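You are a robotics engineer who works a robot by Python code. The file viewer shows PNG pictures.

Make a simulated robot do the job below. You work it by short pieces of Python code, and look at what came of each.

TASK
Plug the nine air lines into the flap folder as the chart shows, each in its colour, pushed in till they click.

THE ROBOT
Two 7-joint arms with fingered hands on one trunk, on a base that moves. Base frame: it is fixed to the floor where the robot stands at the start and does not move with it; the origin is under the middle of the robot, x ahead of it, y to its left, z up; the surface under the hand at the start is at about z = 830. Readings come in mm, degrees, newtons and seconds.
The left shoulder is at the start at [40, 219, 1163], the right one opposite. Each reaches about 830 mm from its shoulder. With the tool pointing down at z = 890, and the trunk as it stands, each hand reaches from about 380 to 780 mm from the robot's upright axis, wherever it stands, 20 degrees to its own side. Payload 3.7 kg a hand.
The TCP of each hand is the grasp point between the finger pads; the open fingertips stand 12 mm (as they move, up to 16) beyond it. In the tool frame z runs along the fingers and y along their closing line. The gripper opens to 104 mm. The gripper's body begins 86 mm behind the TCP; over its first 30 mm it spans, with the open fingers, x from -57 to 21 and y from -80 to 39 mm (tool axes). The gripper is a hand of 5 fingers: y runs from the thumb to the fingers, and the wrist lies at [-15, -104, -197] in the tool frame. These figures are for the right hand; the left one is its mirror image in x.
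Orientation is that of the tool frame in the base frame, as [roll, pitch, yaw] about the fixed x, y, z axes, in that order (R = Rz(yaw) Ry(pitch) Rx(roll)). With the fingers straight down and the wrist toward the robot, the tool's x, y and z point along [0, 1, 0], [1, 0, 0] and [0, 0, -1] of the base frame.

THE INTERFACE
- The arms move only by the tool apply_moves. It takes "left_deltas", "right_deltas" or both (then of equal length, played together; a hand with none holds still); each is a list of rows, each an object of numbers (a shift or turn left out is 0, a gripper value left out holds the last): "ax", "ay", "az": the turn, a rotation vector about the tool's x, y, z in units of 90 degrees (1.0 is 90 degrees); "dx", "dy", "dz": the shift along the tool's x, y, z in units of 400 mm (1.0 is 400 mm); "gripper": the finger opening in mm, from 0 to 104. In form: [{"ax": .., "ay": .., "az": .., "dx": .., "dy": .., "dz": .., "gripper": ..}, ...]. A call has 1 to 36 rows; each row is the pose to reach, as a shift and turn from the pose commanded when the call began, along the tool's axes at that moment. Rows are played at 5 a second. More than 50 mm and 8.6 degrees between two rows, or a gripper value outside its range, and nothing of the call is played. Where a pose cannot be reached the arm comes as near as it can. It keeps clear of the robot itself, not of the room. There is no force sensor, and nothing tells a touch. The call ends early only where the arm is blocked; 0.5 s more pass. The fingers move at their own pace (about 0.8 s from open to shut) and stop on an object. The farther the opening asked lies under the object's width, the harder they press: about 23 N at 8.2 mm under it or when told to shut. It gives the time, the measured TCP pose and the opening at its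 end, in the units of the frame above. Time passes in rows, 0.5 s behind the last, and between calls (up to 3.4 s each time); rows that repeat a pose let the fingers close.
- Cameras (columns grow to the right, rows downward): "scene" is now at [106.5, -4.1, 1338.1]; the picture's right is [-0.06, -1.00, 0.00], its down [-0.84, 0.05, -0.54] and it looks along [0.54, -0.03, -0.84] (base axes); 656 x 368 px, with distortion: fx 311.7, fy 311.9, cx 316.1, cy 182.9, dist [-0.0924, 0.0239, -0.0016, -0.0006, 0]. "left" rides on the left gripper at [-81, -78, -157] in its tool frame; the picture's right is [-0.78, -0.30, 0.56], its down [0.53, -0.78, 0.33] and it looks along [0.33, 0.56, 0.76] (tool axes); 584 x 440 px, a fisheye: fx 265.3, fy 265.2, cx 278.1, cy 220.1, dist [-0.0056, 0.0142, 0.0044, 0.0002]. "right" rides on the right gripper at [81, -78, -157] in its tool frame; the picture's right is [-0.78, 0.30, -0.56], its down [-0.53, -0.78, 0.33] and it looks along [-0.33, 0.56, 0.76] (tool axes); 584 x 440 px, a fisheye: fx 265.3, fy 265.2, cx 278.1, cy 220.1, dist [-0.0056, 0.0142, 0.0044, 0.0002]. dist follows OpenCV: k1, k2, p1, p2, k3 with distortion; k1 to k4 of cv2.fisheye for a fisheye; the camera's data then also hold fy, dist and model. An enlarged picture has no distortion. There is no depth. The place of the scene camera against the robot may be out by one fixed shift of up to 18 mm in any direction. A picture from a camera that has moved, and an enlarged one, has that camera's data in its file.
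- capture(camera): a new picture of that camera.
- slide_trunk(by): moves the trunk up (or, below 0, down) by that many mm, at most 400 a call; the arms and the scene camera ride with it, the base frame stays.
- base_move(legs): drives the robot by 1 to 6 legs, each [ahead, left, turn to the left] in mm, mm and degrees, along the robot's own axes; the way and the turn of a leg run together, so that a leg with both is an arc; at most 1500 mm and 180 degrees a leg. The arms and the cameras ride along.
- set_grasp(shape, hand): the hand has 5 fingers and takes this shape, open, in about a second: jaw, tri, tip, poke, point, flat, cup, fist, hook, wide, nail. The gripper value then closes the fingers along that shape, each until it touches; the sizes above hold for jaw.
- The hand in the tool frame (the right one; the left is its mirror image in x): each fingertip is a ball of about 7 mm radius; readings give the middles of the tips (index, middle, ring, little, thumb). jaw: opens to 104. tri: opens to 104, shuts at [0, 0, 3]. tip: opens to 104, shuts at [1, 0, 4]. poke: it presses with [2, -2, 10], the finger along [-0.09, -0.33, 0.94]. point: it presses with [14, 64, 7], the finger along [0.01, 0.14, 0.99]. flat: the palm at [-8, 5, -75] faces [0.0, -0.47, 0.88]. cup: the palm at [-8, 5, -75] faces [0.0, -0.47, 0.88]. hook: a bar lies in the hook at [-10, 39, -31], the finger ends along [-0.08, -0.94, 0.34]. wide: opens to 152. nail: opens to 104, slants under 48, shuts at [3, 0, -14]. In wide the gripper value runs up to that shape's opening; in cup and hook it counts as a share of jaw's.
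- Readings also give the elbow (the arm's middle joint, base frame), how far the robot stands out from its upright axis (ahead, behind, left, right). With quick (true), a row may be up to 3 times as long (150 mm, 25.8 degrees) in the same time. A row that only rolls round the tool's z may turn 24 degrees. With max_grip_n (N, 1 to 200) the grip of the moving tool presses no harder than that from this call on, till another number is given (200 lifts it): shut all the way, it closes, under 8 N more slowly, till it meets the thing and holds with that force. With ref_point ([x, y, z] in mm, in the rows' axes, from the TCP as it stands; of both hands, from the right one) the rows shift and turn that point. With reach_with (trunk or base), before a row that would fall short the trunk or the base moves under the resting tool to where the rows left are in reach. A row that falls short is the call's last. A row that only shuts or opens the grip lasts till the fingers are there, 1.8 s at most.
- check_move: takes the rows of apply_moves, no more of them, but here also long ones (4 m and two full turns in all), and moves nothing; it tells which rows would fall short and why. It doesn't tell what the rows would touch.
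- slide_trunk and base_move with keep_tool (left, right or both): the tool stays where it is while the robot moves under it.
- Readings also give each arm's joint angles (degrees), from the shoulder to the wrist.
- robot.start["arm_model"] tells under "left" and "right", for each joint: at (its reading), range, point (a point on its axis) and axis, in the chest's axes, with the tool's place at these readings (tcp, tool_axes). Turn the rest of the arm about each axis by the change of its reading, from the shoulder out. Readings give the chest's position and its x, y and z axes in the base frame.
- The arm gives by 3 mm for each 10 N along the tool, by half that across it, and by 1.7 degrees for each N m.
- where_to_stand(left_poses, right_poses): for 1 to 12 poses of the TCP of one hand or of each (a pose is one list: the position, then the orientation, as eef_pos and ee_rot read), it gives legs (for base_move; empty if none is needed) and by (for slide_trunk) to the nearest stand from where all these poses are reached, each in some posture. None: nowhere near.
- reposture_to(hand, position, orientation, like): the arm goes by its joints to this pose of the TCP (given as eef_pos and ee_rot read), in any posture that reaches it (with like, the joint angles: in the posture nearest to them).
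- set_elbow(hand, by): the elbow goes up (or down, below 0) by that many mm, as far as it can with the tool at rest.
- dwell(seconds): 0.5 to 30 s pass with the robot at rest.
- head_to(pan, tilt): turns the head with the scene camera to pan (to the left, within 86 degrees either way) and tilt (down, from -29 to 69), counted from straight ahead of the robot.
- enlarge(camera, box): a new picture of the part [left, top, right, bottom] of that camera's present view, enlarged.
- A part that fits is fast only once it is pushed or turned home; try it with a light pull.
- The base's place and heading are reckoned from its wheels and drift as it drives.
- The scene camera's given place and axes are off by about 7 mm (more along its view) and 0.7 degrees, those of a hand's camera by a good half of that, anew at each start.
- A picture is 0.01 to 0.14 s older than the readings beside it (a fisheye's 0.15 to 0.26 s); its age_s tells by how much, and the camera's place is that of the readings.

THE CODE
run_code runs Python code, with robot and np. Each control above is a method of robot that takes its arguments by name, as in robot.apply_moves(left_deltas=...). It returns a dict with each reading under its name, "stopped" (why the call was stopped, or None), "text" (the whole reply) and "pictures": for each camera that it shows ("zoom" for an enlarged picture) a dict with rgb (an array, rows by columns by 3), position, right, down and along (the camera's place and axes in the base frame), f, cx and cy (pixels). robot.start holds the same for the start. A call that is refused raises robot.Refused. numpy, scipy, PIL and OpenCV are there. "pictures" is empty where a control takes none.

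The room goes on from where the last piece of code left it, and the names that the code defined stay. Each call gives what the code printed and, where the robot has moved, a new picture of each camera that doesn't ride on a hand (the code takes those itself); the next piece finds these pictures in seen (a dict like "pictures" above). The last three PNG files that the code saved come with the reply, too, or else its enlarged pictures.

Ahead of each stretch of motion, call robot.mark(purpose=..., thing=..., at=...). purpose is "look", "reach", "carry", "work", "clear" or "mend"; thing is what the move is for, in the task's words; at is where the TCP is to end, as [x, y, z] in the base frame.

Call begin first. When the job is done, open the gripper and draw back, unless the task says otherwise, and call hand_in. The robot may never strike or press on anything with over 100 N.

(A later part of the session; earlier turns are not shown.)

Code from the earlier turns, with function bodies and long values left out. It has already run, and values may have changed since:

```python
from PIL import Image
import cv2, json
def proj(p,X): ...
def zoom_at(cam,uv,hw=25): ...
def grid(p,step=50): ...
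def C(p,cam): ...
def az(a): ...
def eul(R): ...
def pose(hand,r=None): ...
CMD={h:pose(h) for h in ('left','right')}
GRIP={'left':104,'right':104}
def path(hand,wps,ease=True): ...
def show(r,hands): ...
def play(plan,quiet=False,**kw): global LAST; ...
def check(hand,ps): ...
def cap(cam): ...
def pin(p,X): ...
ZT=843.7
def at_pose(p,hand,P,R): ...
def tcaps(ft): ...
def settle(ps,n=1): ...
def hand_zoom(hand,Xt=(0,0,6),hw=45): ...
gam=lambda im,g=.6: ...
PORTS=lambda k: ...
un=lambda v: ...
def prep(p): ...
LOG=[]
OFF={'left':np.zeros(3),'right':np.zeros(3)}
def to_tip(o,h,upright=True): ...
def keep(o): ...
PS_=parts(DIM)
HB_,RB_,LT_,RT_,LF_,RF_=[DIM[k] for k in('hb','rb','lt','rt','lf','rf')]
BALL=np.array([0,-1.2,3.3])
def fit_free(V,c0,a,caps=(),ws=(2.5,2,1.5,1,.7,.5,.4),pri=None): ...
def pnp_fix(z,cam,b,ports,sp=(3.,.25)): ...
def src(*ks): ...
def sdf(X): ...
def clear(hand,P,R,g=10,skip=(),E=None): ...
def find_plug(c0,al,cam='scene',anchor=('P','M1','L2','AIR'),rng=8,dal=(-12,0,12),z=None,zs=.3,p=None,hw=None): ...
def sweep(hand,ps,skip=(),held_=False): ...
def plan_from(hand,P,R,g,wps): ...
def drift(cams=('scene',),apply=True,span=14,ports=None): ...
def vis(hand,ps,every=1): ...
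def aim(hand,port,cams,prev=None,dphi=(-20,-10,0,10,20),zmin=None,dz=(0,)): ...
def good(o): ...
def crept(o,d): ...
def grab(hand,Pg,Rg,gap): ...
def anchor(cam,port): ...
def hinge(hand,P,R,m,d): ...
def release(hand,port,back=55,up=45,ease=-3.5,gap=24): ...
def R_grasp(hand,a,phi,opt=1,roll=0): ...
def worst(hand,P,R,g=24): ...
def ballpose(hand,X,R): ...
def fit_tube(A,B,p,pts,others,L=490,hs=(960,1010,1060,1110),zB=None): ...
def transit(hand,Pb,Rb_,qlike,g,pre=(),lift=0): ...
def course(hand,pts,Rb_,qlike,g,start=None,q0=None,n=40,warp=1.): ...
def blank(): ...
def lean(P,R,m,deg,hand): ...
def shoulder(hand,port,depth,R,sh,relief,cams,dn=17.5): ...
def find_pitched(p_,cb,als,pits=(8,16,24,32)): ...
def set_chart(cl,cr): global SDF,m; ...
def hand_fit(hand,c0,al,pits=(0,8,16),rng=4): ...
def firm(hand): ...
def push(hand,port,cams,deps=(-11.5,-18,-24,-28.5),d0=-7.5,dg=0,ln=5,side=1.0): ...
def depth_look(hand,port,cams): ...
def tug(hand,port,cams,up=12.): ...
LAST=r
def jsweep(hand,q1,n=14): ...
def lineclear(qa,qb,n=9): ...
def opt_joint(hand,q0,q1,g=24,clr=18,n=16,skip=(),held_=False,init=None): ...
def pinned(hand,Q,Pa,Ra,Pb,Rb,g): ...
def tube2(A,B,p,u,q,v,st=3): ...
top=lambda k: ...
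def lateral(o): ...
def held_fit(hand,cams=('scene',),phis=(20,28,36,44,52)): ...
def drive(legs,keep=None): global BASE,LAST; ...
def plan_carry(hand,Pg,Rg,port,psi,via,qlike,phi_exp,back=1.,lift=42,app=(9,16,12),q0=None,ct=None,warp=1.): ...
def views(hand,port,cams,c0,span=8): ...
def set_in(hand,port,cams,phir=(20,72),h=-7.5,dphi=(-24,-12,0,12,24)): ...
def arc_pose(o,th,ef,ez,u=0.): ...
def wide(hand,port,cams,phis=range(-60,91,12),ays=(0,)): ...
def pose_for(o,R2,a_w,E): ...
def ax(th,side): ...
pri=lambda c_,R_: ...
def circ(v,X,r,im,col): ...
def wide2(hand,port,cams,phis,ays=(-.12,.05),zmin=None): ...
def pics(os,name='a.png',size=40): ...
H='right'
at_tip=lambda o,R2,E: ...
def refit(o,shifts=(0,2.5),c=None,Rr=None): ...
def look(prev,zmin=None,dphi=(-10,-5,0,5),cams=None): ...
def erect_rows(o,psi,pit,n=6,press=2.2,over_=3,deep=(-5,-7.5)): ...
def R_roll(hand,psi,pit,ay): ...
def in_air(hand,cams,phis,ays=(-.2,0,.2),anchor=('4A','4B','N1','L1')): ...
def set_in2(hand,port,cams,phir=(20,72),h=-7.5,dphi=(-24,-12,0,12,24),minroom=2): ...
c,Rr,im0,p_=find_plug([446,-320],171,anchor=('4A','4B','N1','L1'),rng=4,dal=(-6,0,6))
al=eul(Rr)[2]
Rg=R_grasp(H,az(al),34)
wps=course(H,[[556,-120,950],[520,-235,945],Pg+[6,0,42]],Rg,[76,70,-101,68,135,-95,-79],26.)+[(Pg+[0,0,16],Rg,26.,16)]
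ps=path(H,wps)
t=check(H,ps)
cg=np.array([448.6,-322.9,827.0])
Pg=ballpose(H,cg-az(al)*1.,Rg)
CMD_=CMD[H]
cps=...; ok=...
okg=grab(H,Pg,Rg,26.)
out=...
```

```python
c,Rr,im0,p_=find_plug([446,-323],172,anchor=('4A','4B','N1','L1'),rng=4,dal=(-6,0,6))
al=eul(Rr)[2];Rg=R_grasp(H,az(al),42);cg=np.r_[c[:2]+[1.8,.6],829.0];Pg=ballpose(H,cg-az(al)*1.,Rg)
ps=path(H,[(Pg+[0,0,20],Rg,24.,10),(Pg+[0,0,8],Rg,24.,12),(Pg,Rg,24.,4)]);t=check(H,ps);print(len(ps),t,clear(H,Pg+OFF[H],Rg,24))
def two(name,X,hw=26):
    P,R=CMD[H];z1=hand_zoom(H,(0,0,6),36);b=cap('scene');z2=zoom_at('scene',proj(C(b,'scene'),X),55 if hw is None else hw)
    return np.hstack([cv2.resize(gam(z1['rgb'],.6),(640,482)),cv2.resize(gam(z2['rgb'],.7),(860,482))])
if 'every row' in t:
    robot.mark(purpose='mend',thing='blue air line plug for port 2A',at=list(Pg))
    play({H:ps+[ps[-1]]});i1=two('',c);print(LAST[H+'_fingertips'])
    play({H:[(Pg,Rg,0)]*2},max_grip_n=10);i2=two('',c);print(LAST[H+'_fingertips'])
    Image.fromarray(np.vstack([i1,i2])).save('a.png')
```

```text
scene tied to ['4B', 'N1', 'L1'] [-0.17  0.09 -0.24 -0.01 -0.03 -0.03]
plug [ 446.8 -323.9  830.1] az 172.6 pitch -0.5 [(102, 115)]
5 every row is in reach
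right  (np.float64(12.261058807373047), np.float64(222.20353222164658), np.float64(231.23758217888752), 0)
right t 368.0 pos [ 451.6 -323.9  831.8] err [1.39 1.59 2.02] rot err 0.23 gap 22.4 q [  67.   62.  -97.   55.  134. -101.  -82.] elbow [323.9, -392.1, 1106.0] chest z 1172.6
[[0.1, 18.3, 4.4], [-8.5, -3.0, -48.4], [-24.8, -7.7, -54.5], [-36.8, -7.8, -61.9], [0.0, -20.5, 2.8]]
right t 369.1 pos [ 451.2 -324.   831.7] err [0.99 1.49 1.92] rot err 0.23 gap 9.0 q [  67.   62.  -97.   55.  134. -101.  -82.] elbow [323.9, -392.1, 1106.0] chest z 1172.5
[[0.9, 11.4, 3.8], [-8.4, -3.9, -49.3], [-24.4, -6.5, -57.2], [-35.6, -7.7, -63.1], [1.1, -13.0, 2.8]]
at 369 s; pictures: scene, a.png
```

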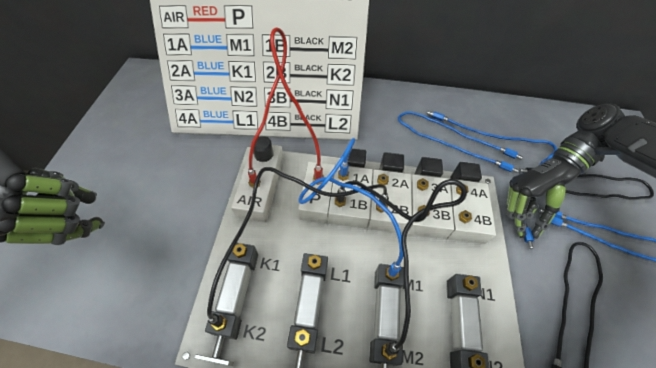

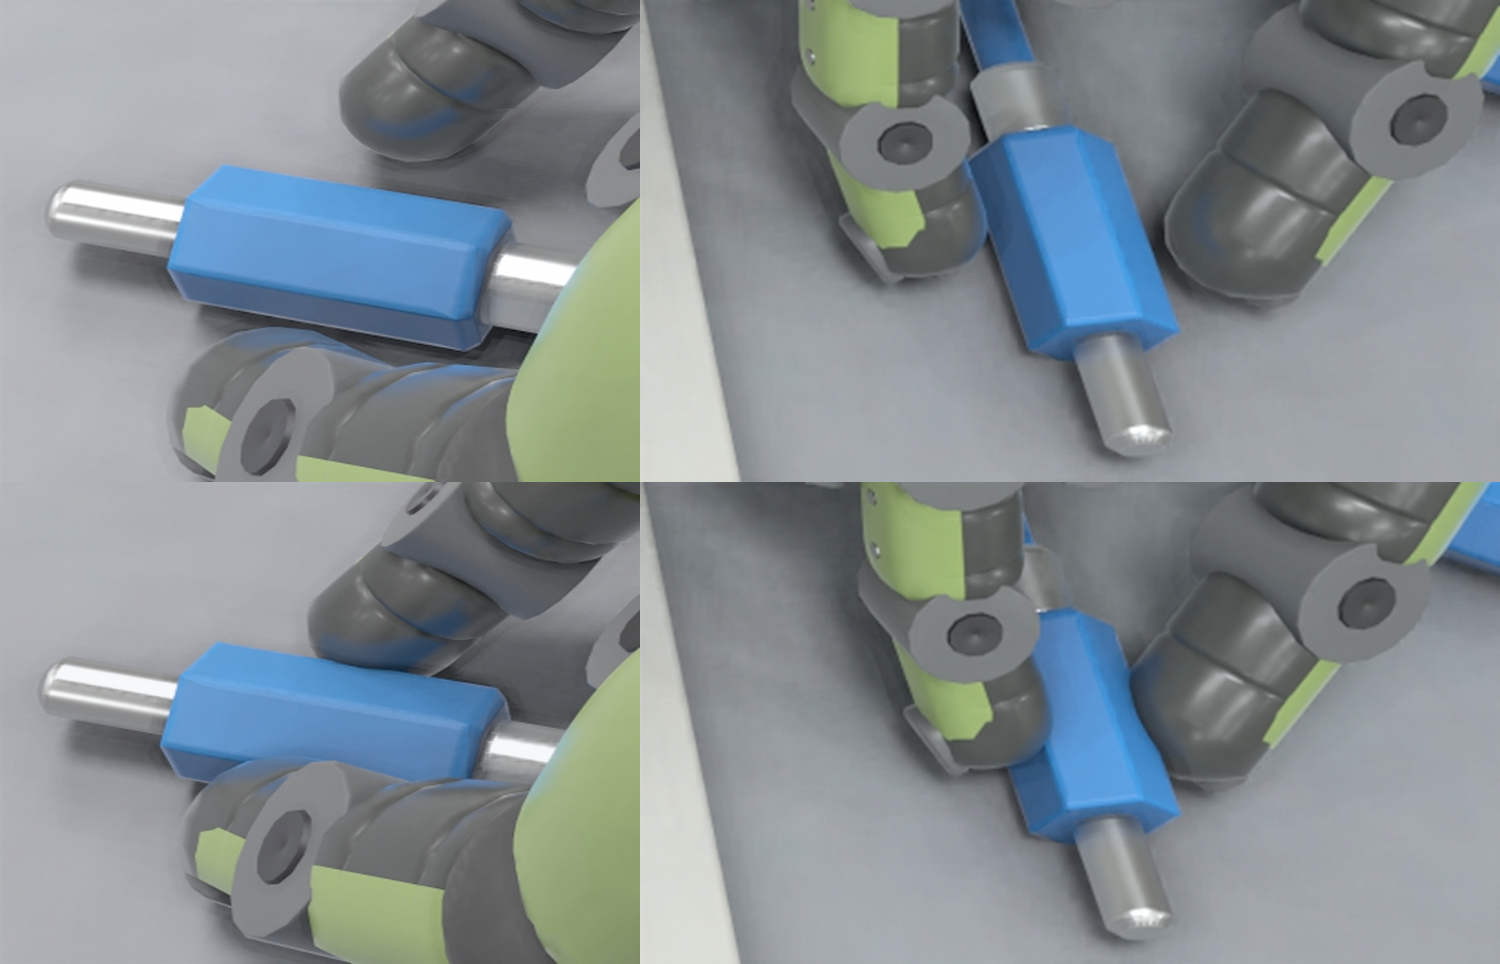

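```python
robot.mark(purpose='carry',thing='blue air line plug to port 2A',at=list(Pg+[0,0,14]))
play({H:[(Pg+[0,0,d],Rg,0) for d in(3,8,14)]});i1=two('',c+[0,0,12]);print(LAST[H+'_fingertips']);Image.fromarray(i1).save('a.png')
```

```text
right t 370.2 pos [ 451.5 -325.1  845. ] err [1.29 0.39 1.22] rot err 0.23 gap 7.4 q [  68.   64.  -96.   58.  134. -102.  -80.] elbow [319.3, -396.0, 1113.8] chest z 1172.5
[[2.0, 4.7, 3.0], [-7.7, -3.8, -55.9], [-24.2, -6.6, -62.8], [-36.5, -7.5, -67.7], [1.0, -7.9, 1.1]]
at 370 s; pictures: scene, a.png
```

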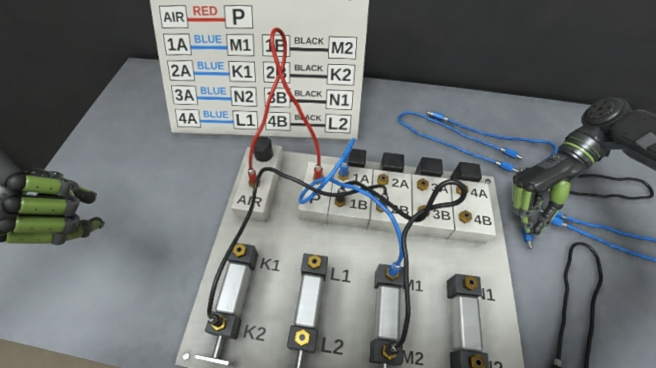

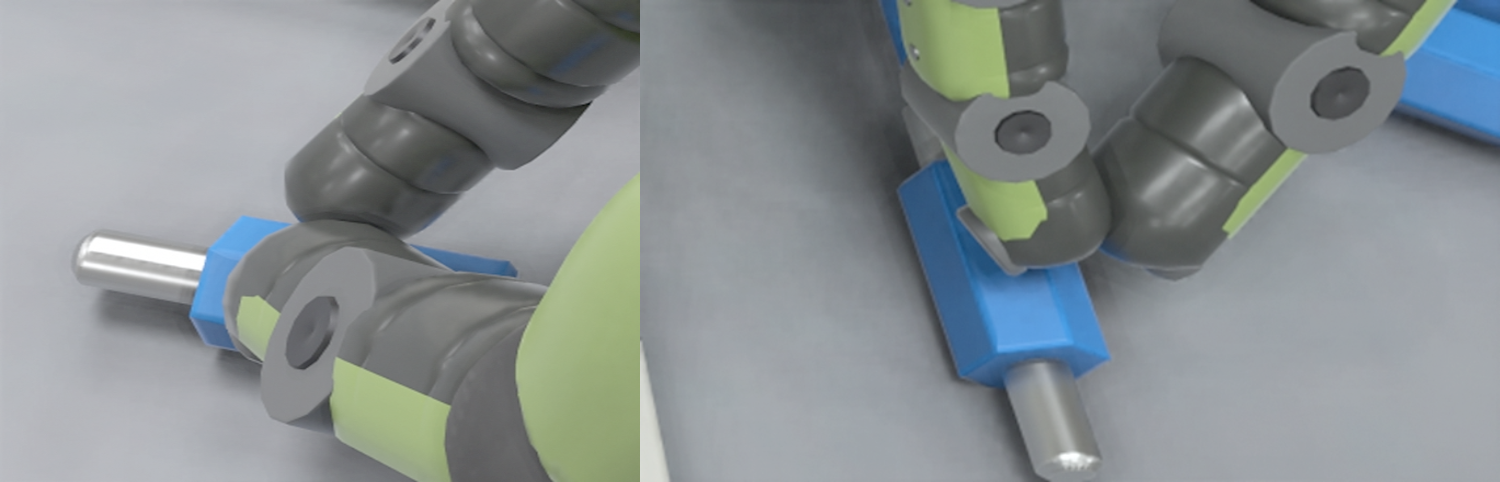

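```python
last=None
for x in LOG:
    if x['port']!=last:
        m=x['ft'][[0,4]].mean(0);d=x['ct']-m;a=x['at'];n=un(np.array([0,0,1.])-a*a[2]);Rt=x['R'].T@x['Rr']
        print(x['hand'],x['port'],'t %.0f phi %.0f along %.1f out %.1f side %.1f sep %.1f'%(x['t'],x['phi'],d@a,d@n,d[1],x['ft'][0][1]-x['ft'][4][1]),'roll %.0f'%(np.degrees(np.arctan2(Rt[1,2],Rt[1,1]))%60))
    last=x['port']
c,Rr,im0,p_=find_plug([446,-323],172,anchor=('4A','4B','N1','L1'),rng=4,dal=(-6,0,6));print(eul(Rr))
for k,(X,a_) in dict(k1=([587,-386],81),k2=([546,-380],81),b=([645,-372],-130),b2=([760,-237],65)).items():
    c_,R_,_,_=find_plug(X,a_,anchor=(),rng=4);print(k,eul(R_).round())
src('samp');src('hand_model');blank()
```

```text
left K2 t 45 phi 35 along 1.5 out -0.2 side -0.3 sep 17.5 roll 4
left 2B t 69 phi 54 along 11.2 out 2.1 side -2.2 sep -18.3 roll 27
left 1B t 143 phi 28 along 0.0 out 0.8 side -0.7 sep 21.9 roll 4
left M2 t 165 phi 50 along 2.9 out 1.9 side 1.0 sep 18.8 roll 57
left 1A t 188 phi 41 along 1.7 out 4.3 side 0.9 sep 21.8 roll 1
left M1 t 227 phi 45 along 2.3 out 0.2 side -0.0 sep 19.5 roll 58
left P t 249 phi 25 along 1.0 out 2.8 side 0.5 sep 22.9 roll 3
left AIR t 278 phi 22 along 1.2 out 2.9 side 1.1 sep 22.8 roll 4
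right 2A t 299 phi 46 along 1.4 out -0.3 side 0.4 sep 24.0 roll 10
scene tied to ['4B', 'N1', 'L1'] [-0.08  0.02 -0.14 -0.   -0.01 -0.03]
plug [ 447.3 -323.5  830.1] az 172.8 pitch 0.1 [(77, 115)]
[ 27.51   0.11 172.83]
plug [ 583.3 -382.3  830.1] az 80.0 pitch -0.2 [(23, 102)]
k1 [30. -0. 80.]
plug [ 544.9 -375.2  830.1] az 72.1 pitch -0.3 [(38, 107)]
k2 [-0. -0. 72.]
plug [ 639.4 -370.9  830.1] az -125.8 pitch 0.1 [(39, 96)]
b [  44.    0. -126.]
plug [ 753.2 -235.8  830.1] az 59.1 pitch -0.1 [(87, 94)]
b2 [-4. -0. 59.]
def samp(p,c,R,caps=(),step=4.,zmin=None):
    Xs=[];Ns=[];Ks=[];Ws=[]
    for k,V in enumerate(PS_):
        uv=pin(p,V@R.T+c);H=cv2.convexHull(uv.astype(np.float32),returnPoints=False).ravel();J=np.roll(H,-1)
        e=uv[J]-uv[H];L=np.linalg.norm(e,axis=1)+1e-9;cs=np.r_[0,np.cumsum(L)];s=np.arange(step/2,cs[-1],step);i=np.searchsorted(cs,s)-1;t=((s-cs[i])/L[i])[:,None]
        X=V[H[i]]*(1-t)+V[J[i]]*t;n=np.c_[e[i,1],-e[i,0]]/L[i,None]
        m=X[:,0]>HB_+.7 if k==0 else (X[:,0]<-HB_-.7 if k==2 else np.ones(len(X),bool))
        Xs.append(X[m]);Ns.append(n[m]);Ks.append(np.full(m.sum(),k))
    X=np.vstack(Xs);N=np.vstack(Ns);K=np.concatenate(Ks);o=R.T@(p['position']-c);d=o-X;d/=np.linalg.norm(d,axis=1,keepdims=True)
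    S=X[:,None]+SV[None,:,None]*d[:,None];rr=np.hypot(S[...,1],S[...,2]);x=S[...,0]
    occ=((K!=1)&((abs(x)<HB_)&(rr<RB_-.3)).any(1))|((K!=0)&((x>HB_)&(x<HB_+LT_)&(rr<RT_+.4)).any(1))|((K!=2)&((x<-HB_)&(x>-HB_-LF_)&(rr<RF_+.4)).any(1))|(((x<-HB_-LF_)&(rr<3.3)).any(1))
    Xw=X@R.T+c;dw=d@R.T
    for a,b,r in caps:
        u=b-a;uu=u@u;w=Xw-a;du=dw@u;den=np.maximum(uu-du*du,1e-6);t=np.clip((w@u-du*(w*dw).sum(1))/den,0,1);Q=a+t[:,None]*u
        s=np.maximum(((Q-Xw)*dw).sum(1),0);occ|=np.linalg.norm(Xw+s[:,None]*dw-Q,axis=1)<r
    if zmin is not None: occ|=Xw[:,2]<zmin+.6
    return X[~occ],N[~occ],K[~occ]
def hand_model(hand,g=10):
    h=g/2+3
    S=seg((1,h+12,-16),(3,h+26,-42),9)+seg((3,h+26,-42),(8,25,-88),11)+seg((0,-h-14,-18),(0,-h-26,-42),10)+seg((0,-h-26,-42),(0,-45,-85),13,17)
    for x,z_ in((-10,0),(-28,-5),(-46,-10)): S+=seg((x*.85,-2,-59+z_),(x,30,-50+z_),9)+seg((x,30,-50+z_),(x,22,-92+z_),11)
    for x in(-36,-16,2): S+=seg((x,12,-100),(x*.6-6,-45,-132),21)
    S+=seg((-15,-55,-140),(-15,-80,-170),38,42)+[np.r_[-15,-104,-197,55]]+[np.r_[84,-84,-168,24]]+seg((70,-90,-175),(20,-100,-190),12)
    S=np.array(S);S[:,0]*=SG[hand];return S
at 370 s; pictures: a.png
```

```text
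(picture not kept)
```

```python
print(PS_[1].round(1)[:6],HB_,RB_,RT_,RF_,LT_,LF_,ZT)
P,R=CMD[H];P=P+OFF[H];ft=np.array(LAST[H+'_fingertips']);caps=[(P+R@a,P+R@b,r_) for a,b,r_ in tcaps(ft)]
ph=prep(C(at_pose(hand_zoom(H,(0,0,10),36),H,P,R),H));b=cap('scene');v=prep(pnp_fix(zoom_at('scene',proj(C(b,'scene'),c+[0,0,8]),55),'scene',b,('4B','N1','L1','3A','2A')))
cs,Rs_,_,k_=fit_free([v],c,Rr[:,0],caps,ws=(1.2,.8,.5,.4),pri=lambda c_,R_:np.array([(c_[2]-830.1)/.2]));print('scene',cs.round(1),eul(Rs_).round(1),k_)
for z_ in(826,828,830,832):
    ch,Rh,sc_,k_=max([fit_free([ph],c+[2+i,j,z_-830.1],Rr[:,0],caps,ws=(2,1.2,.8,.5,.4),pri=lambda c_,R_:np.array([(c_[2]-z_)/.1])) for i in(-2,2) for j in(-2,0,2)],key=lambda x:x[2]);print(z_,ch.round(1),eul(Rh).round(1),k_,round(sc_,1))
def crop(v,X,half,out=800):
    uv=pin(v,X[None])[0];w=v['f']*half/((X-v['position'])@v['along']);s_=out/2/w;M_=np.array([[s_,0,out/2-uv[0]*s_],[0,s_,out/2-uv[1]*s_]]);return np.ascontiguousarray(gam(cv2.warpAffine(v['rgb'],M_,(out,out),flags=cv2.INTER_CUBIC),.6)),M_
ims=[];Ms=[]
for vv in(ph,v):
    im,M_=crop(vv,P+R@BALL-[0,0,5],28);Ms.append(M_)
    for i in(0,4):
        X=P+R@ft[i];u=M_[:,:2]@pin(vv,X[None])[0]+M_[:,2];cv2.circle(im,(int(u[0]),int(u[1])),int(M_[0,0]*vv['f']*7/((X-vv['position'])@vv['along'])),(255,0,0),1)
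    ims.append(im)
Image.fromarray(np.hstack(ims)).save('a.png');print(robot.check_move(right_deltas=[{'dx':0}])['text'],P+R@ft[0],P+R@ft[4])
```

```text
[[12.9  7.7  0. ]
 [12.9  3.9  6.7]
 [12.9 -3.9  6.7]
 [12.9 -7.7  0. ]
 [12.9 -3.9 -6.7]
 [12.9  3.9 -6.7]] 12.894064688050564 7.719388602947557 3.4776576102637664 4.593516115110464 13.99835476585064 9.902158596594271 830.1398531838854
scene tied to ['4B', 'N1', 'L1', '3A', '2A'] [-0.25 -0.05 -0.09  0.01 -0.03 -0.02]
scene [ 447.5 -323.7  830.1] [ 39.3   2.2 174.1] [(57, 64)]
826 [ 448.9 -322.9  826. ] [ 36.5   4.4 171.1] [(55, 100)] 55.5
828 [ 449.4 -323.9  828. ] [ 33.9   2.1 171.9] [(70, 108)] 70.1
830 [ 450.  -324.8  830. ] [ 27.9   2.8 171.6] [(78, 116)] 77.8
832 [ 450.7 -325.8  832. ] [ 27.5   3.6 171.1] [(71, 113)] 70.6
every row is in reach
right fingertips at the last pose, as now bent (base frame): [[447.0, -319.0, 843.0], [493.0, -335.0, 879.0], [509.0, -340.0, 874.0], [521.0, -342.0, 870.0], [447.0, -333.0, 844.0]] [ 449.12 -317.43  844.56] [ 449.49 -330.19  845.3 ]
at 370 s; pictures: scene, a.png
```

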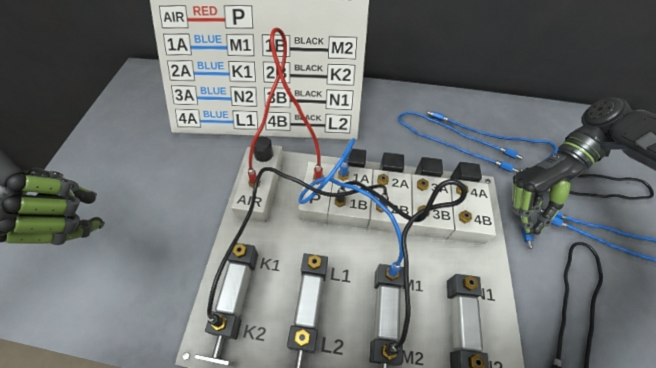

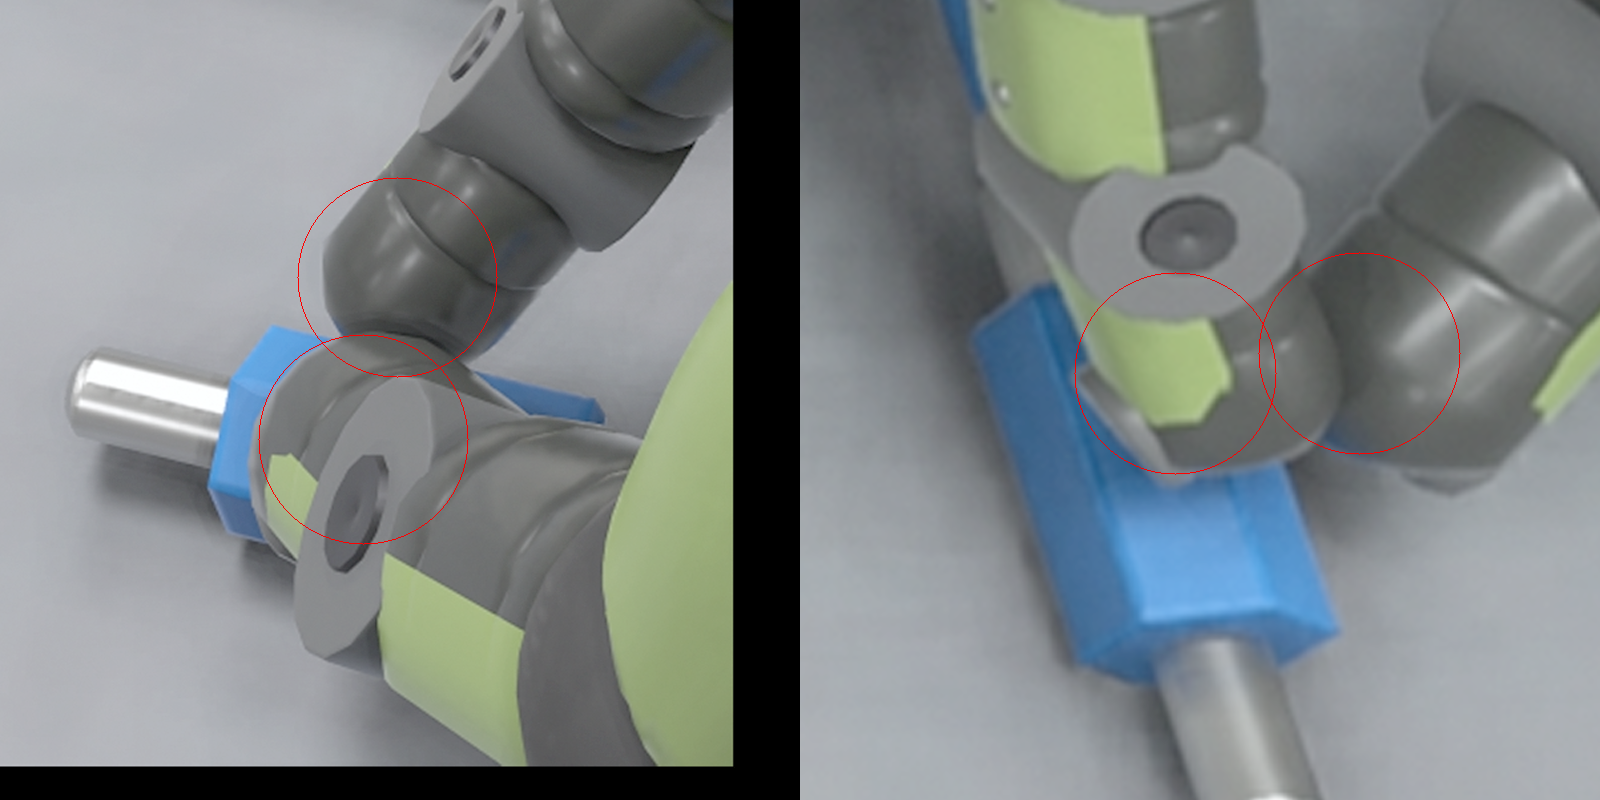

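```python
def sepn(hand): ft=np.array(LAST[hand+'_fingertips']);return round(ft[0][1]-ft[4][1],1)
al=172.5
for ro in(-3,3):
    R_=R_grasp(H,az(al),42,roll=ro);print(ro,'thumb side z',(-R_[:,1])[2].round(3))
Rg=min([R_grasp(H,az(al),42,roll=ro) for ro in(-3,3)],key=lambda R_:-R_[2,1]);cg=np.array([449.2,-323.6,826.8]);Pg=ballpose(H,cg-az(al)*1.,Rg)
P,R=CMD[H];ps=[(P,R,21.)]+plan_from(H,P,R,21.,[(Pg+[0,0,8],Rg,21.,8),(Pg,Rg,21.,4)]);t=check(H,ps);print(len(ps),t)
if 'every row' in t:
    robot.mark(purpose='mend',thing='blue air line plug for port 2A',at=list(Pg))
    play({H:ps+[ps[-1]]+[(Pg,Rg,0)]*2},max_grip_n=200);i1=two('',c);print(sepn(H),LAST[H+'_fingertips'])
    play({H:[(Pg+[0,0,d],Rg,0) for d in(.8,1.6,2.4)]});i2=two('',c);print(sepn(H),LAST[H+'_fingertips'])
    Image.fromarray(np.vstack([i1,i2])).save('a.png')
```

```text
-3 thumb side z -0.052
3 thumb side z 0.052
5 every row is in reach
right 
right t 373.3 pos [ 451.2 -325.   830.6] err [0.45 0.9  2.96] rot err 0.11 gap 10.8 q [  66.   61.  -97.   52.  137. -103.  -86.] elbow [328.9, -389.9, 1104.4] chest z 1174.8
20.8 [[0.9, 8.8, 3.0], [-9.5, -3.4, -51.1], [-25.0, -6.7, -59.0], [-35.8, -8.1, -65.0], [2.8, -12.0, 1.9]]
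right t 374.1 pos [ 451.  -325.2  831.1] err [0.25 0.7  1.06] rot err 0.19 gap 10.0 q [  66.   61.  -97.   52.  137. -103.  -85.] elbow [329.9, -388.3, 1102.5] chest z 1174.7
20.8 [[0.9, 8.8, 3.0], [-9.1, -3.2, -56.5], [-25.1, -5.8, -64.4], [-36.8, -6.0, -69.3], [2.8, -12.0, 1.9]]
at 374 s; pictures: scene, a.png
```

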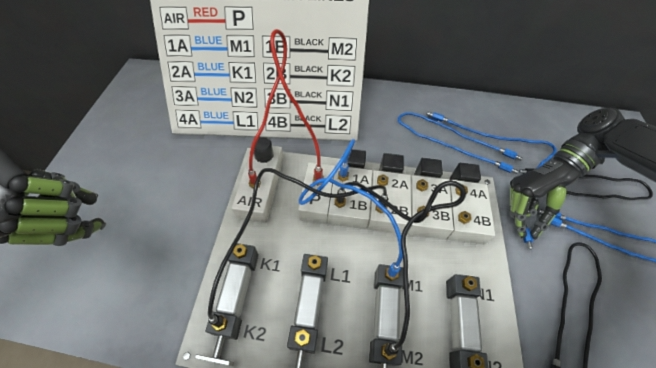

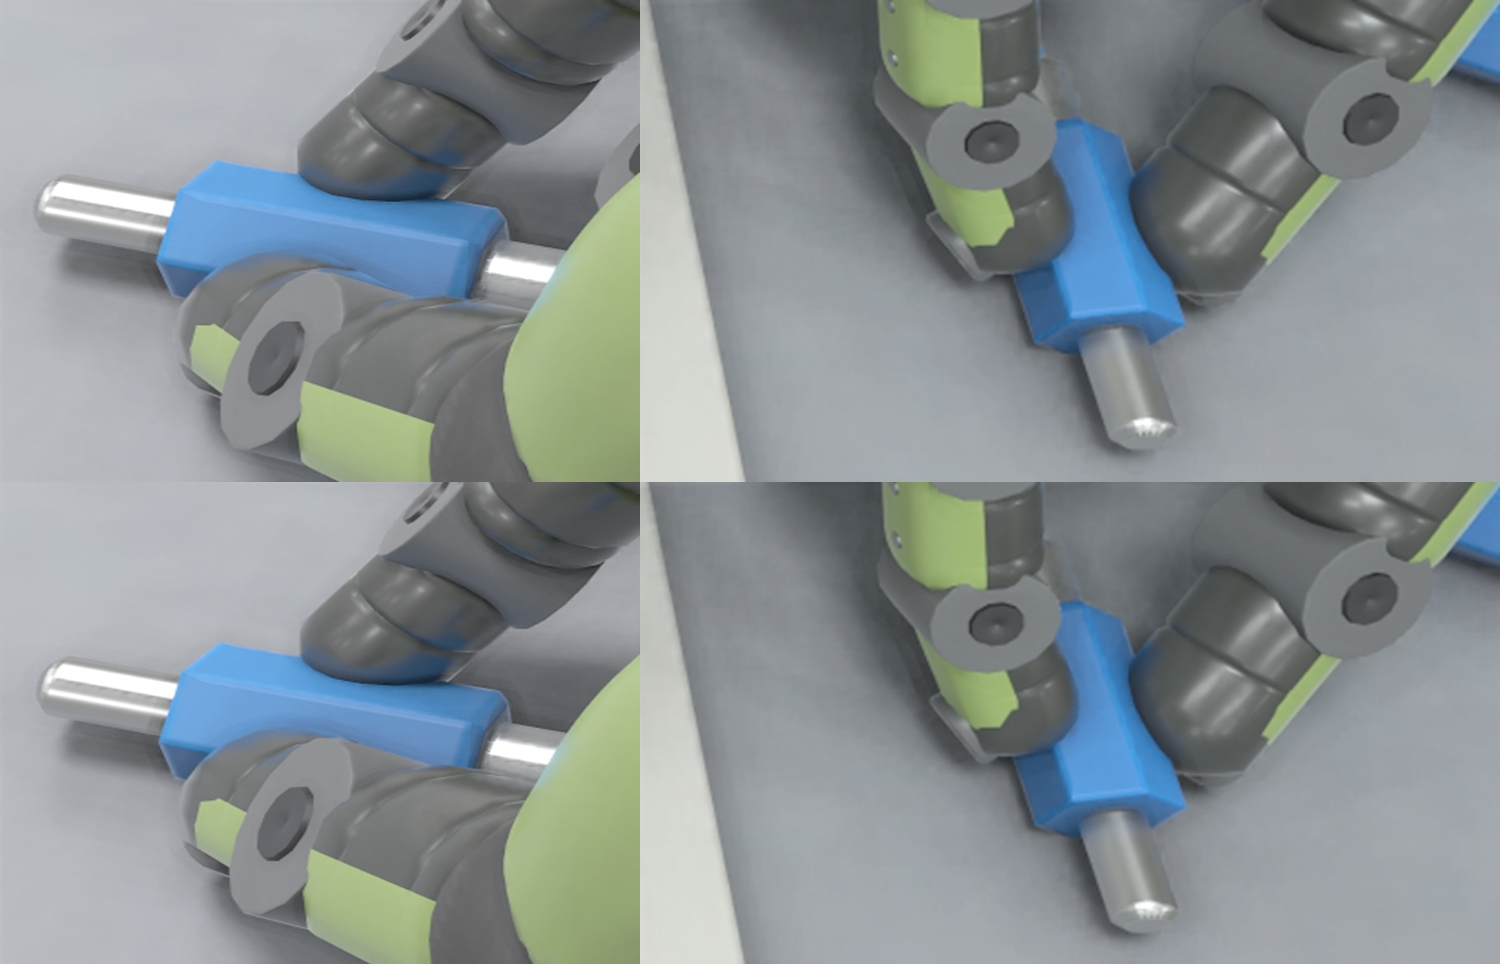

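```python
robot.mark(purpose='carry',thing='blue air line plug to port 2A',at=list(Pg+[0,0,12]))
play({H:[(Pg+[0,0,d],Rg,0) for d in(4,7,12)]});i1=two('',c);print(sepn(H),LAST[H+'_fingertips']);Image.fromarray(i1).save('a.png')
```

```text
right t 375.1 pos [ 451.4 -326.1  840.9] err [ 0.65 -0.2   1.26] rot err 0.29 gap 9.9 q [  67.   62.  -96.   54.  136. -103.  -84.] elbow [321.4, -391.2, 1109.4] chest z 1174.8
13.2 [[2.3, 5.1, 1.5], [-9.3, -2.4, -59.7], [-24.8, -4.4, -65.9], [-36.8, -6.0, -70.8], [1.6, -8.1, 1.5]]
at 375 s; pictures: scene, a.png
```

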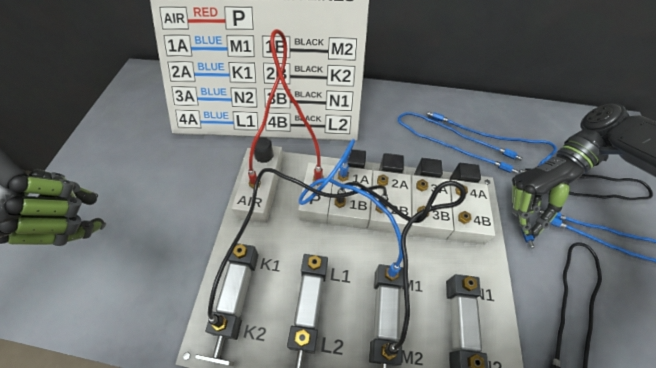

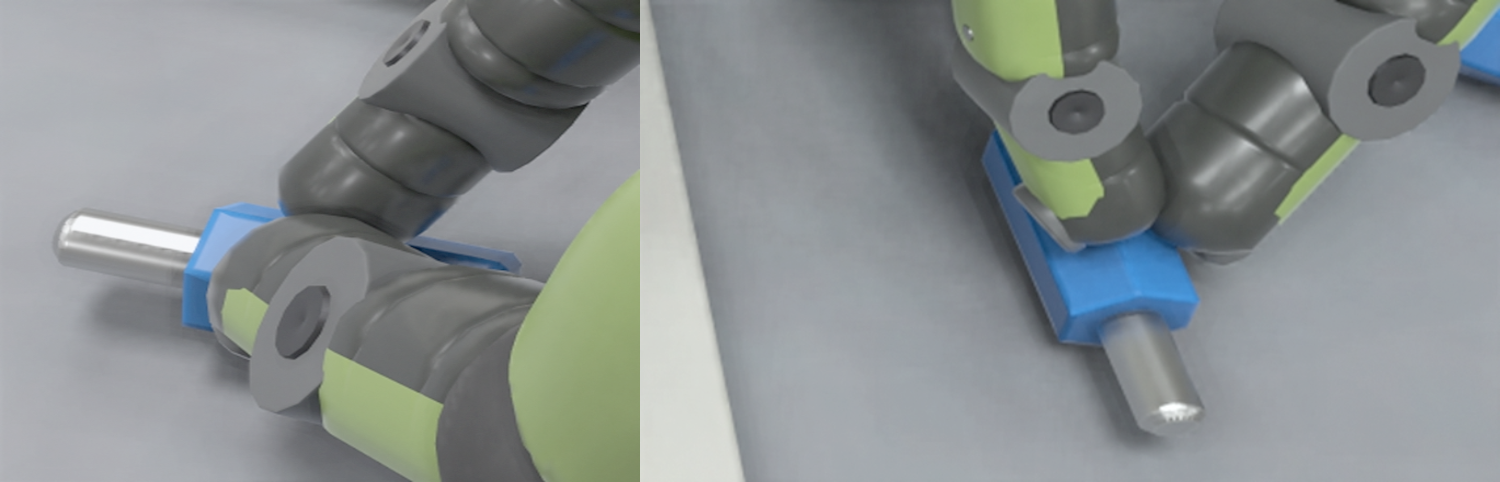

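```python
i1=two('',c);Image.fromarray(i1).save('a.png');print(robot.check_move(right_deltas=[{'dx':0}])['text'])
ct,at,im=in_air(H,[H,'scene'],(30,42),ays=(0,),anchor=('4B','N1','L1','3A'));Image.fromarray(im).save('b.png')
```

```text
every row is in reach
right fingertips at the last pose, as now bent (base frame): [[449.0, -320.0, 841.0], [496.0, -336.0, 878.0], [513.0, -340.0, 873.0], [525.0, -342.0, 868.0], [448.0, -333.0, 841.0]]
scene tied to ['4B', 'N1', 'L1', '3A'] [-0.22  0.04 -0.06 -0.   -0.02 -0.02]
held [ 2.2 -0.7  2.2] [ 0.8  -0.05  0.6 ] phi 36.7 world [-0.99  0.07  0.09] [(20, 149), (16, 59)]
at 375 s; pictures: scene, a.png, b.png
```

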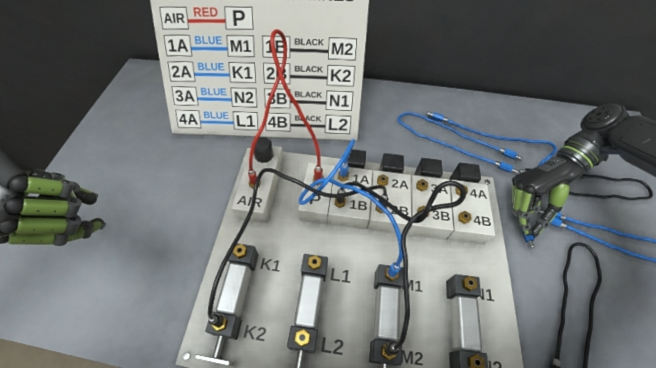

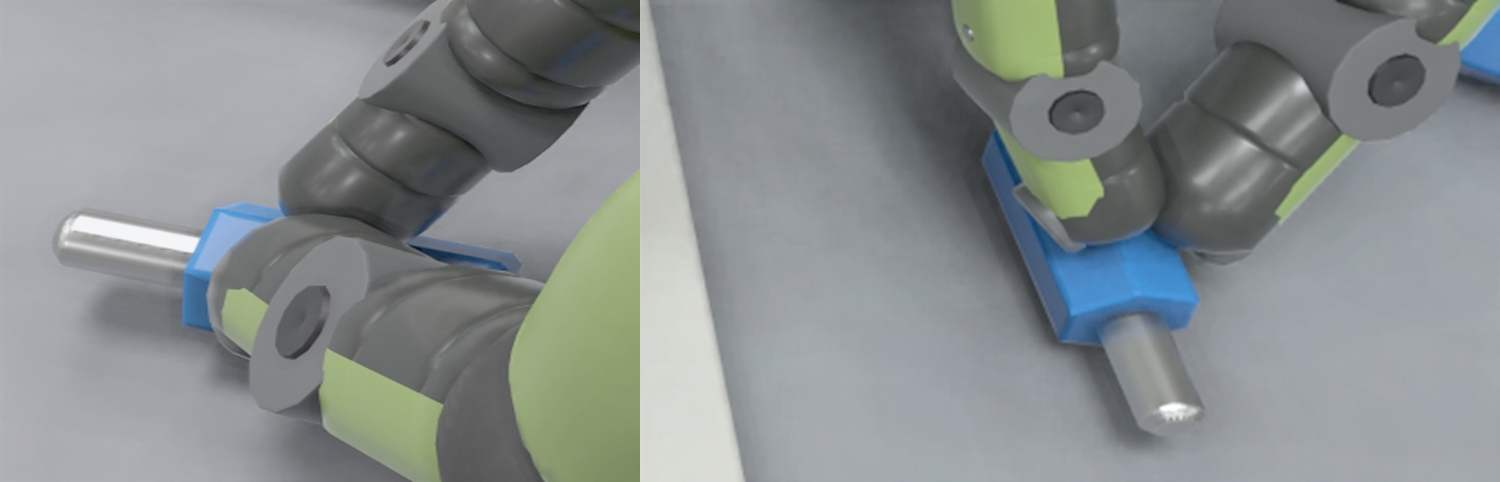

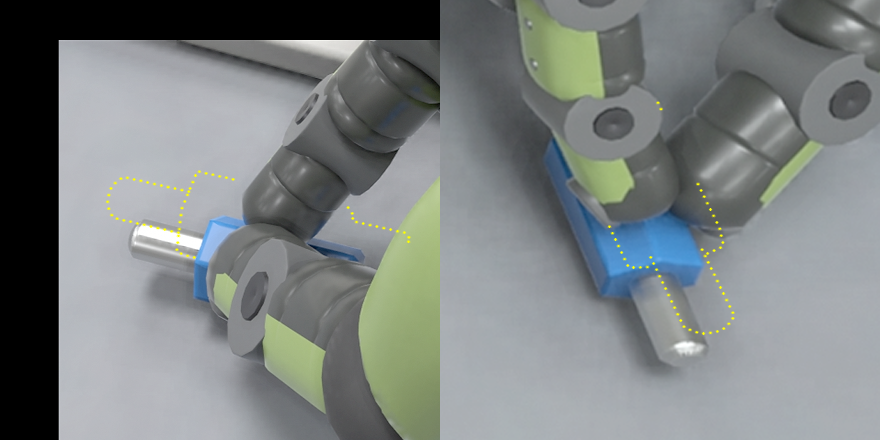

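```python
robot.mark(purpose='mend',thing='blue air line plug for port 2A',at=list(Pg))
ps=[(Pg+[0,0,d],Rg,0) for d in(9,7,7,7)]+[(Pg+[0,0,6],Rg,12.),(Pg+[0,0,3],Rg,20.),(Pg+[0,0,1],Rg,20.)]
play({H:ps});i1=two('',c);Image.fromarray(i1).save('a.png');c3,Rr3,im2=hand_fit(H,c+[2,0,0],172,pits=(0,),rng=2)
```

```text
right t 377.0 pos [ 452.1 -323.4  832.5] err [1.35 2.5  3.86] rot err 0.29 gap 20.3 q [  66.   61.  -96.   52.  136. -103.  -85.] elbow [329.5, -387.1, 1100.8] chest z 1174.8
plug seen [ 451.4 -325.1  828.8] [ 27.9   1.6 170.8] [(138, 212)] from the pinch (tool) [-0.4 -1.2 -1.7]
at 377 s; pictures: scene, a.png
```

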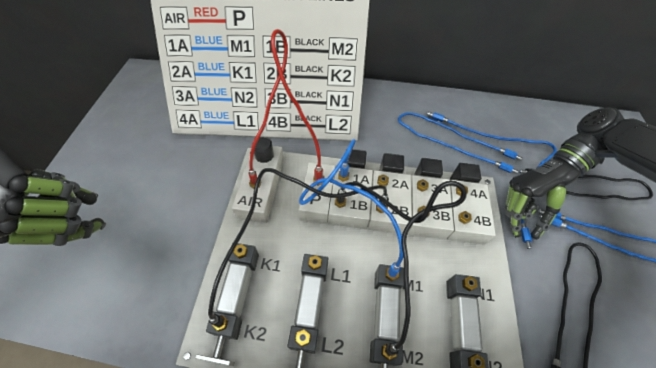

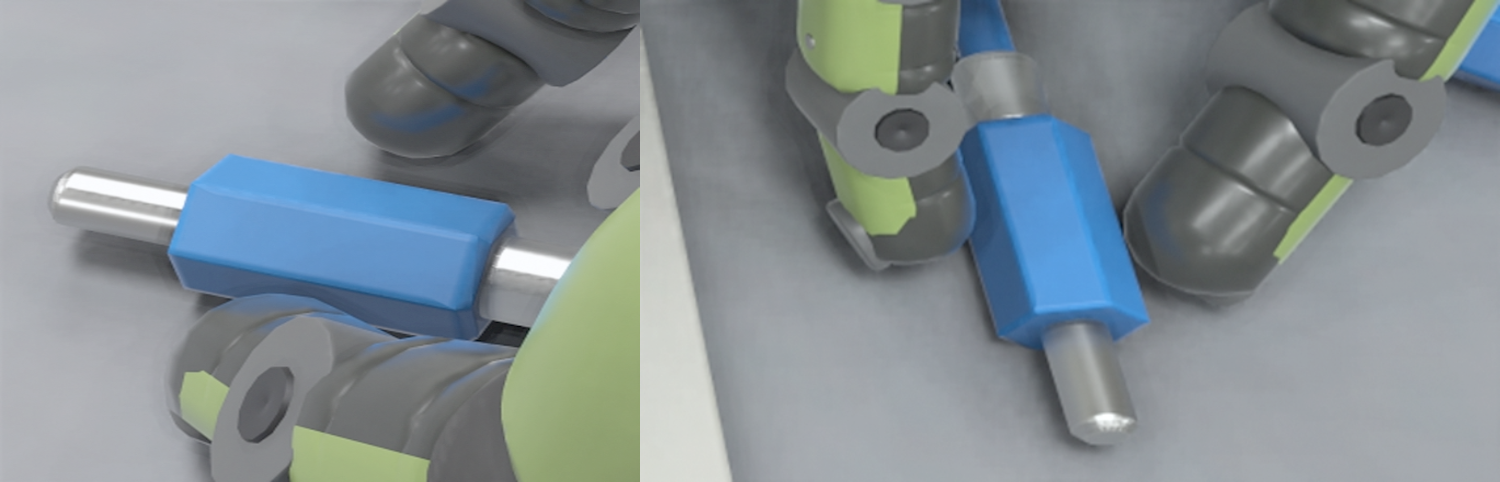

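```python
robot.mark(purpose='mend',thing='blue air line plug for port 2A',at=list(Pg+[0,0,34]))
print(clear(H,Pg+OFF[H]+[0,0,34],Rg,104))
play({H:path(H,[(Pg+[0,0,10],Rg,22.,10),(Pg+[0,0,34],Rg,30.,24)])},quiet=True)
LAST=robot.set_grasp(shape='nail',hand=H);GRIP[H]=104;print(LAST[H+'_fingertips'])
play({H:[(Pg+[0,0,30],Rg,60.),(Pg+[0,0,24],Rg,24.),(Pg+[0,0,24],Rg,24.)]});print(LAST[H+'_fingertips'])
z1=hand_zoom(H,(0,0,-5),60);b=cap('scene');z2=zoom_at('scene',proj(C(b,'scene'),c+[0,0,25]),55)
Image.fromarray(np.hstack([cv2.resize(gam(z1['rgb'],.6),(800,602)),cv2.resize(gam(z2['rgb'],.7),(1074,602))])).save('a.png')
```

```text
(np.float64(22.75894546508789), np.float64(182.9180828308244), np.float64(188.43475527507005), 0)
[[-0.4, 57.5, 1.7], [-8.4, -3.1, -47.2], [-24.6, -6.5, -55.0], [-36.2, -8.9, -61.9], [-0.7, -59.0, 1.8]]
right t 380.0 pos [ 451.6 -325.3  853.6] err [0.85 0.6  1.96] rot err 0.29 gap 37.1 q [  67.   64.  -95.   56.  136. -104.  -82.] elbow [319.7, -392.8, 1114.9] chest z 1174.8
[[2.6, 23.2, -13.7], [-8.4, -3.1, -47.2], [-24.6, -6.5, -55.0], [-36.2, -8.9, -61.9], [1.2, -29.3, -13.1]]
at 380 s; pictures: scene, a.png
```

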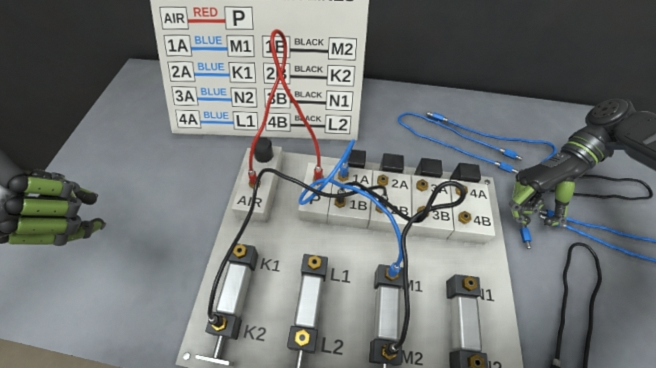

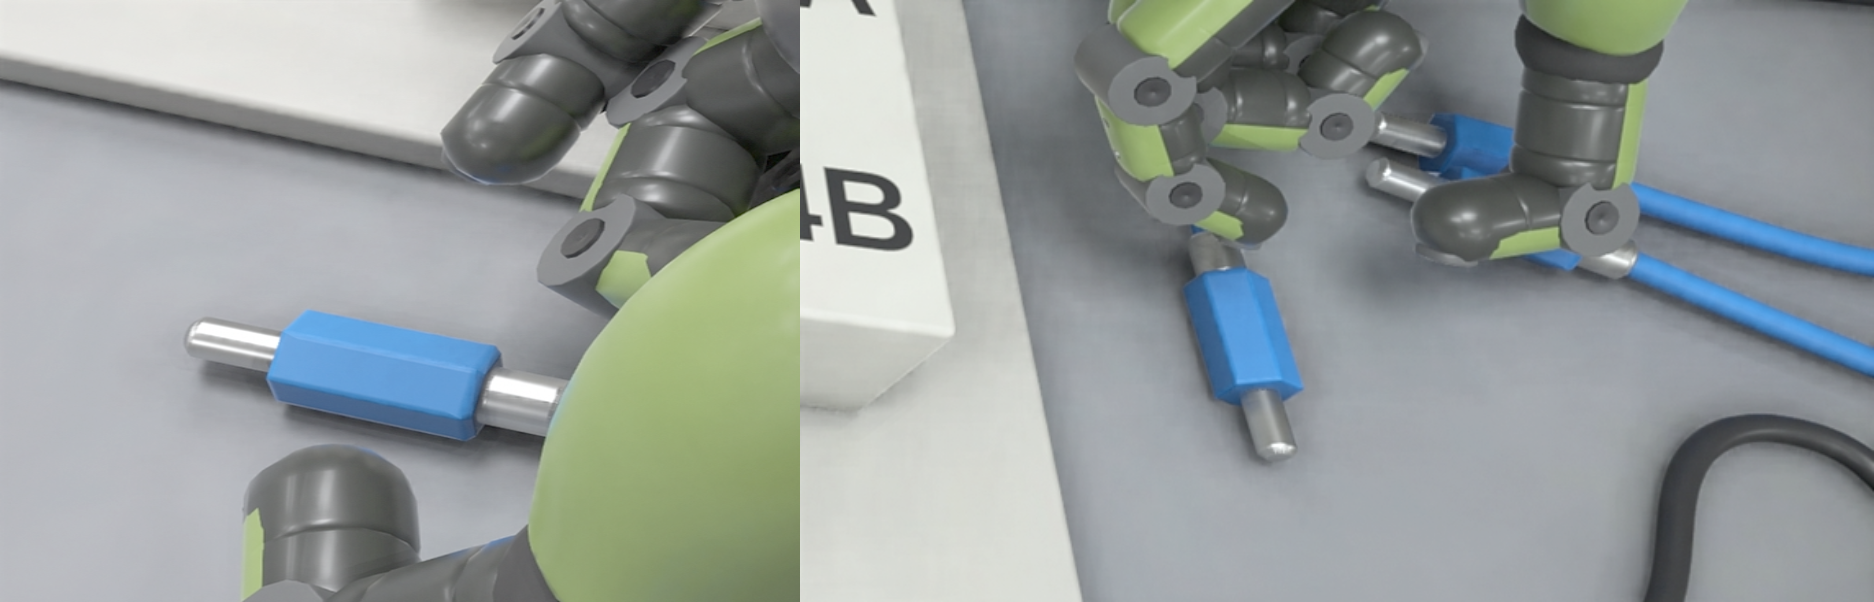

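```python
print(robot.check_move(right_deltas=[{'dx':0}])['text']);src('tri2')
P,R=CMD[H];P=P+OFF[H]
ph=prep(C(at_pose(hand_zoom(H,(-5,0,-20),70),H,P,R),H));b=cap('scene');v=prep(pnp_fix(zoom_at('scene',proj(C(b,'scene'),P+R@np.array([-10,0,-25.])),55),'scene',b,('4B','N1','L1','3A','2A')))
print(ph['rgb'].shape,v['rgb'].shape)
Image.fromarray(grid(gam(ph['rgb'],.55)) if False else cv2.resize(gam(ph['rgb'],.55),None,fx=2,fy=2,interpolation=cv2.INTER_CUBIC)).save('a.png');Image.fromarray(cv2.resize(gam(v['rgb'],.6),None,fx=2,fy=2,interpolation=cv2.INTER_CUBIC)).save('b.png')
```

```text
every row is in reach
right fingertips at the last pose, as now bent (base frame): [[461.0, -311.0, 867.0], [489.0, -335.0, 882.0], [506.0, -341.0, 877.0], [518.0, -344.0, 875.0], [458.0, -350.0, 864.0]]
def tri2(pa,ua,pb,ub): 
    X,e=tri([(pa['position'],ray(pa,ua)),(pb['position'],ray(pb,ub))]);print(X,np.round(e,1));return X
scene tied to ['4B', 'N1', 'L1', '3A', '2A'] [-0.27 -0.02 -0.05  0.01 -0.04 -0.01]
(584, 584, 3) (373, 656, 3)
at 380 s; pictures: scene, a.png, b.png
```

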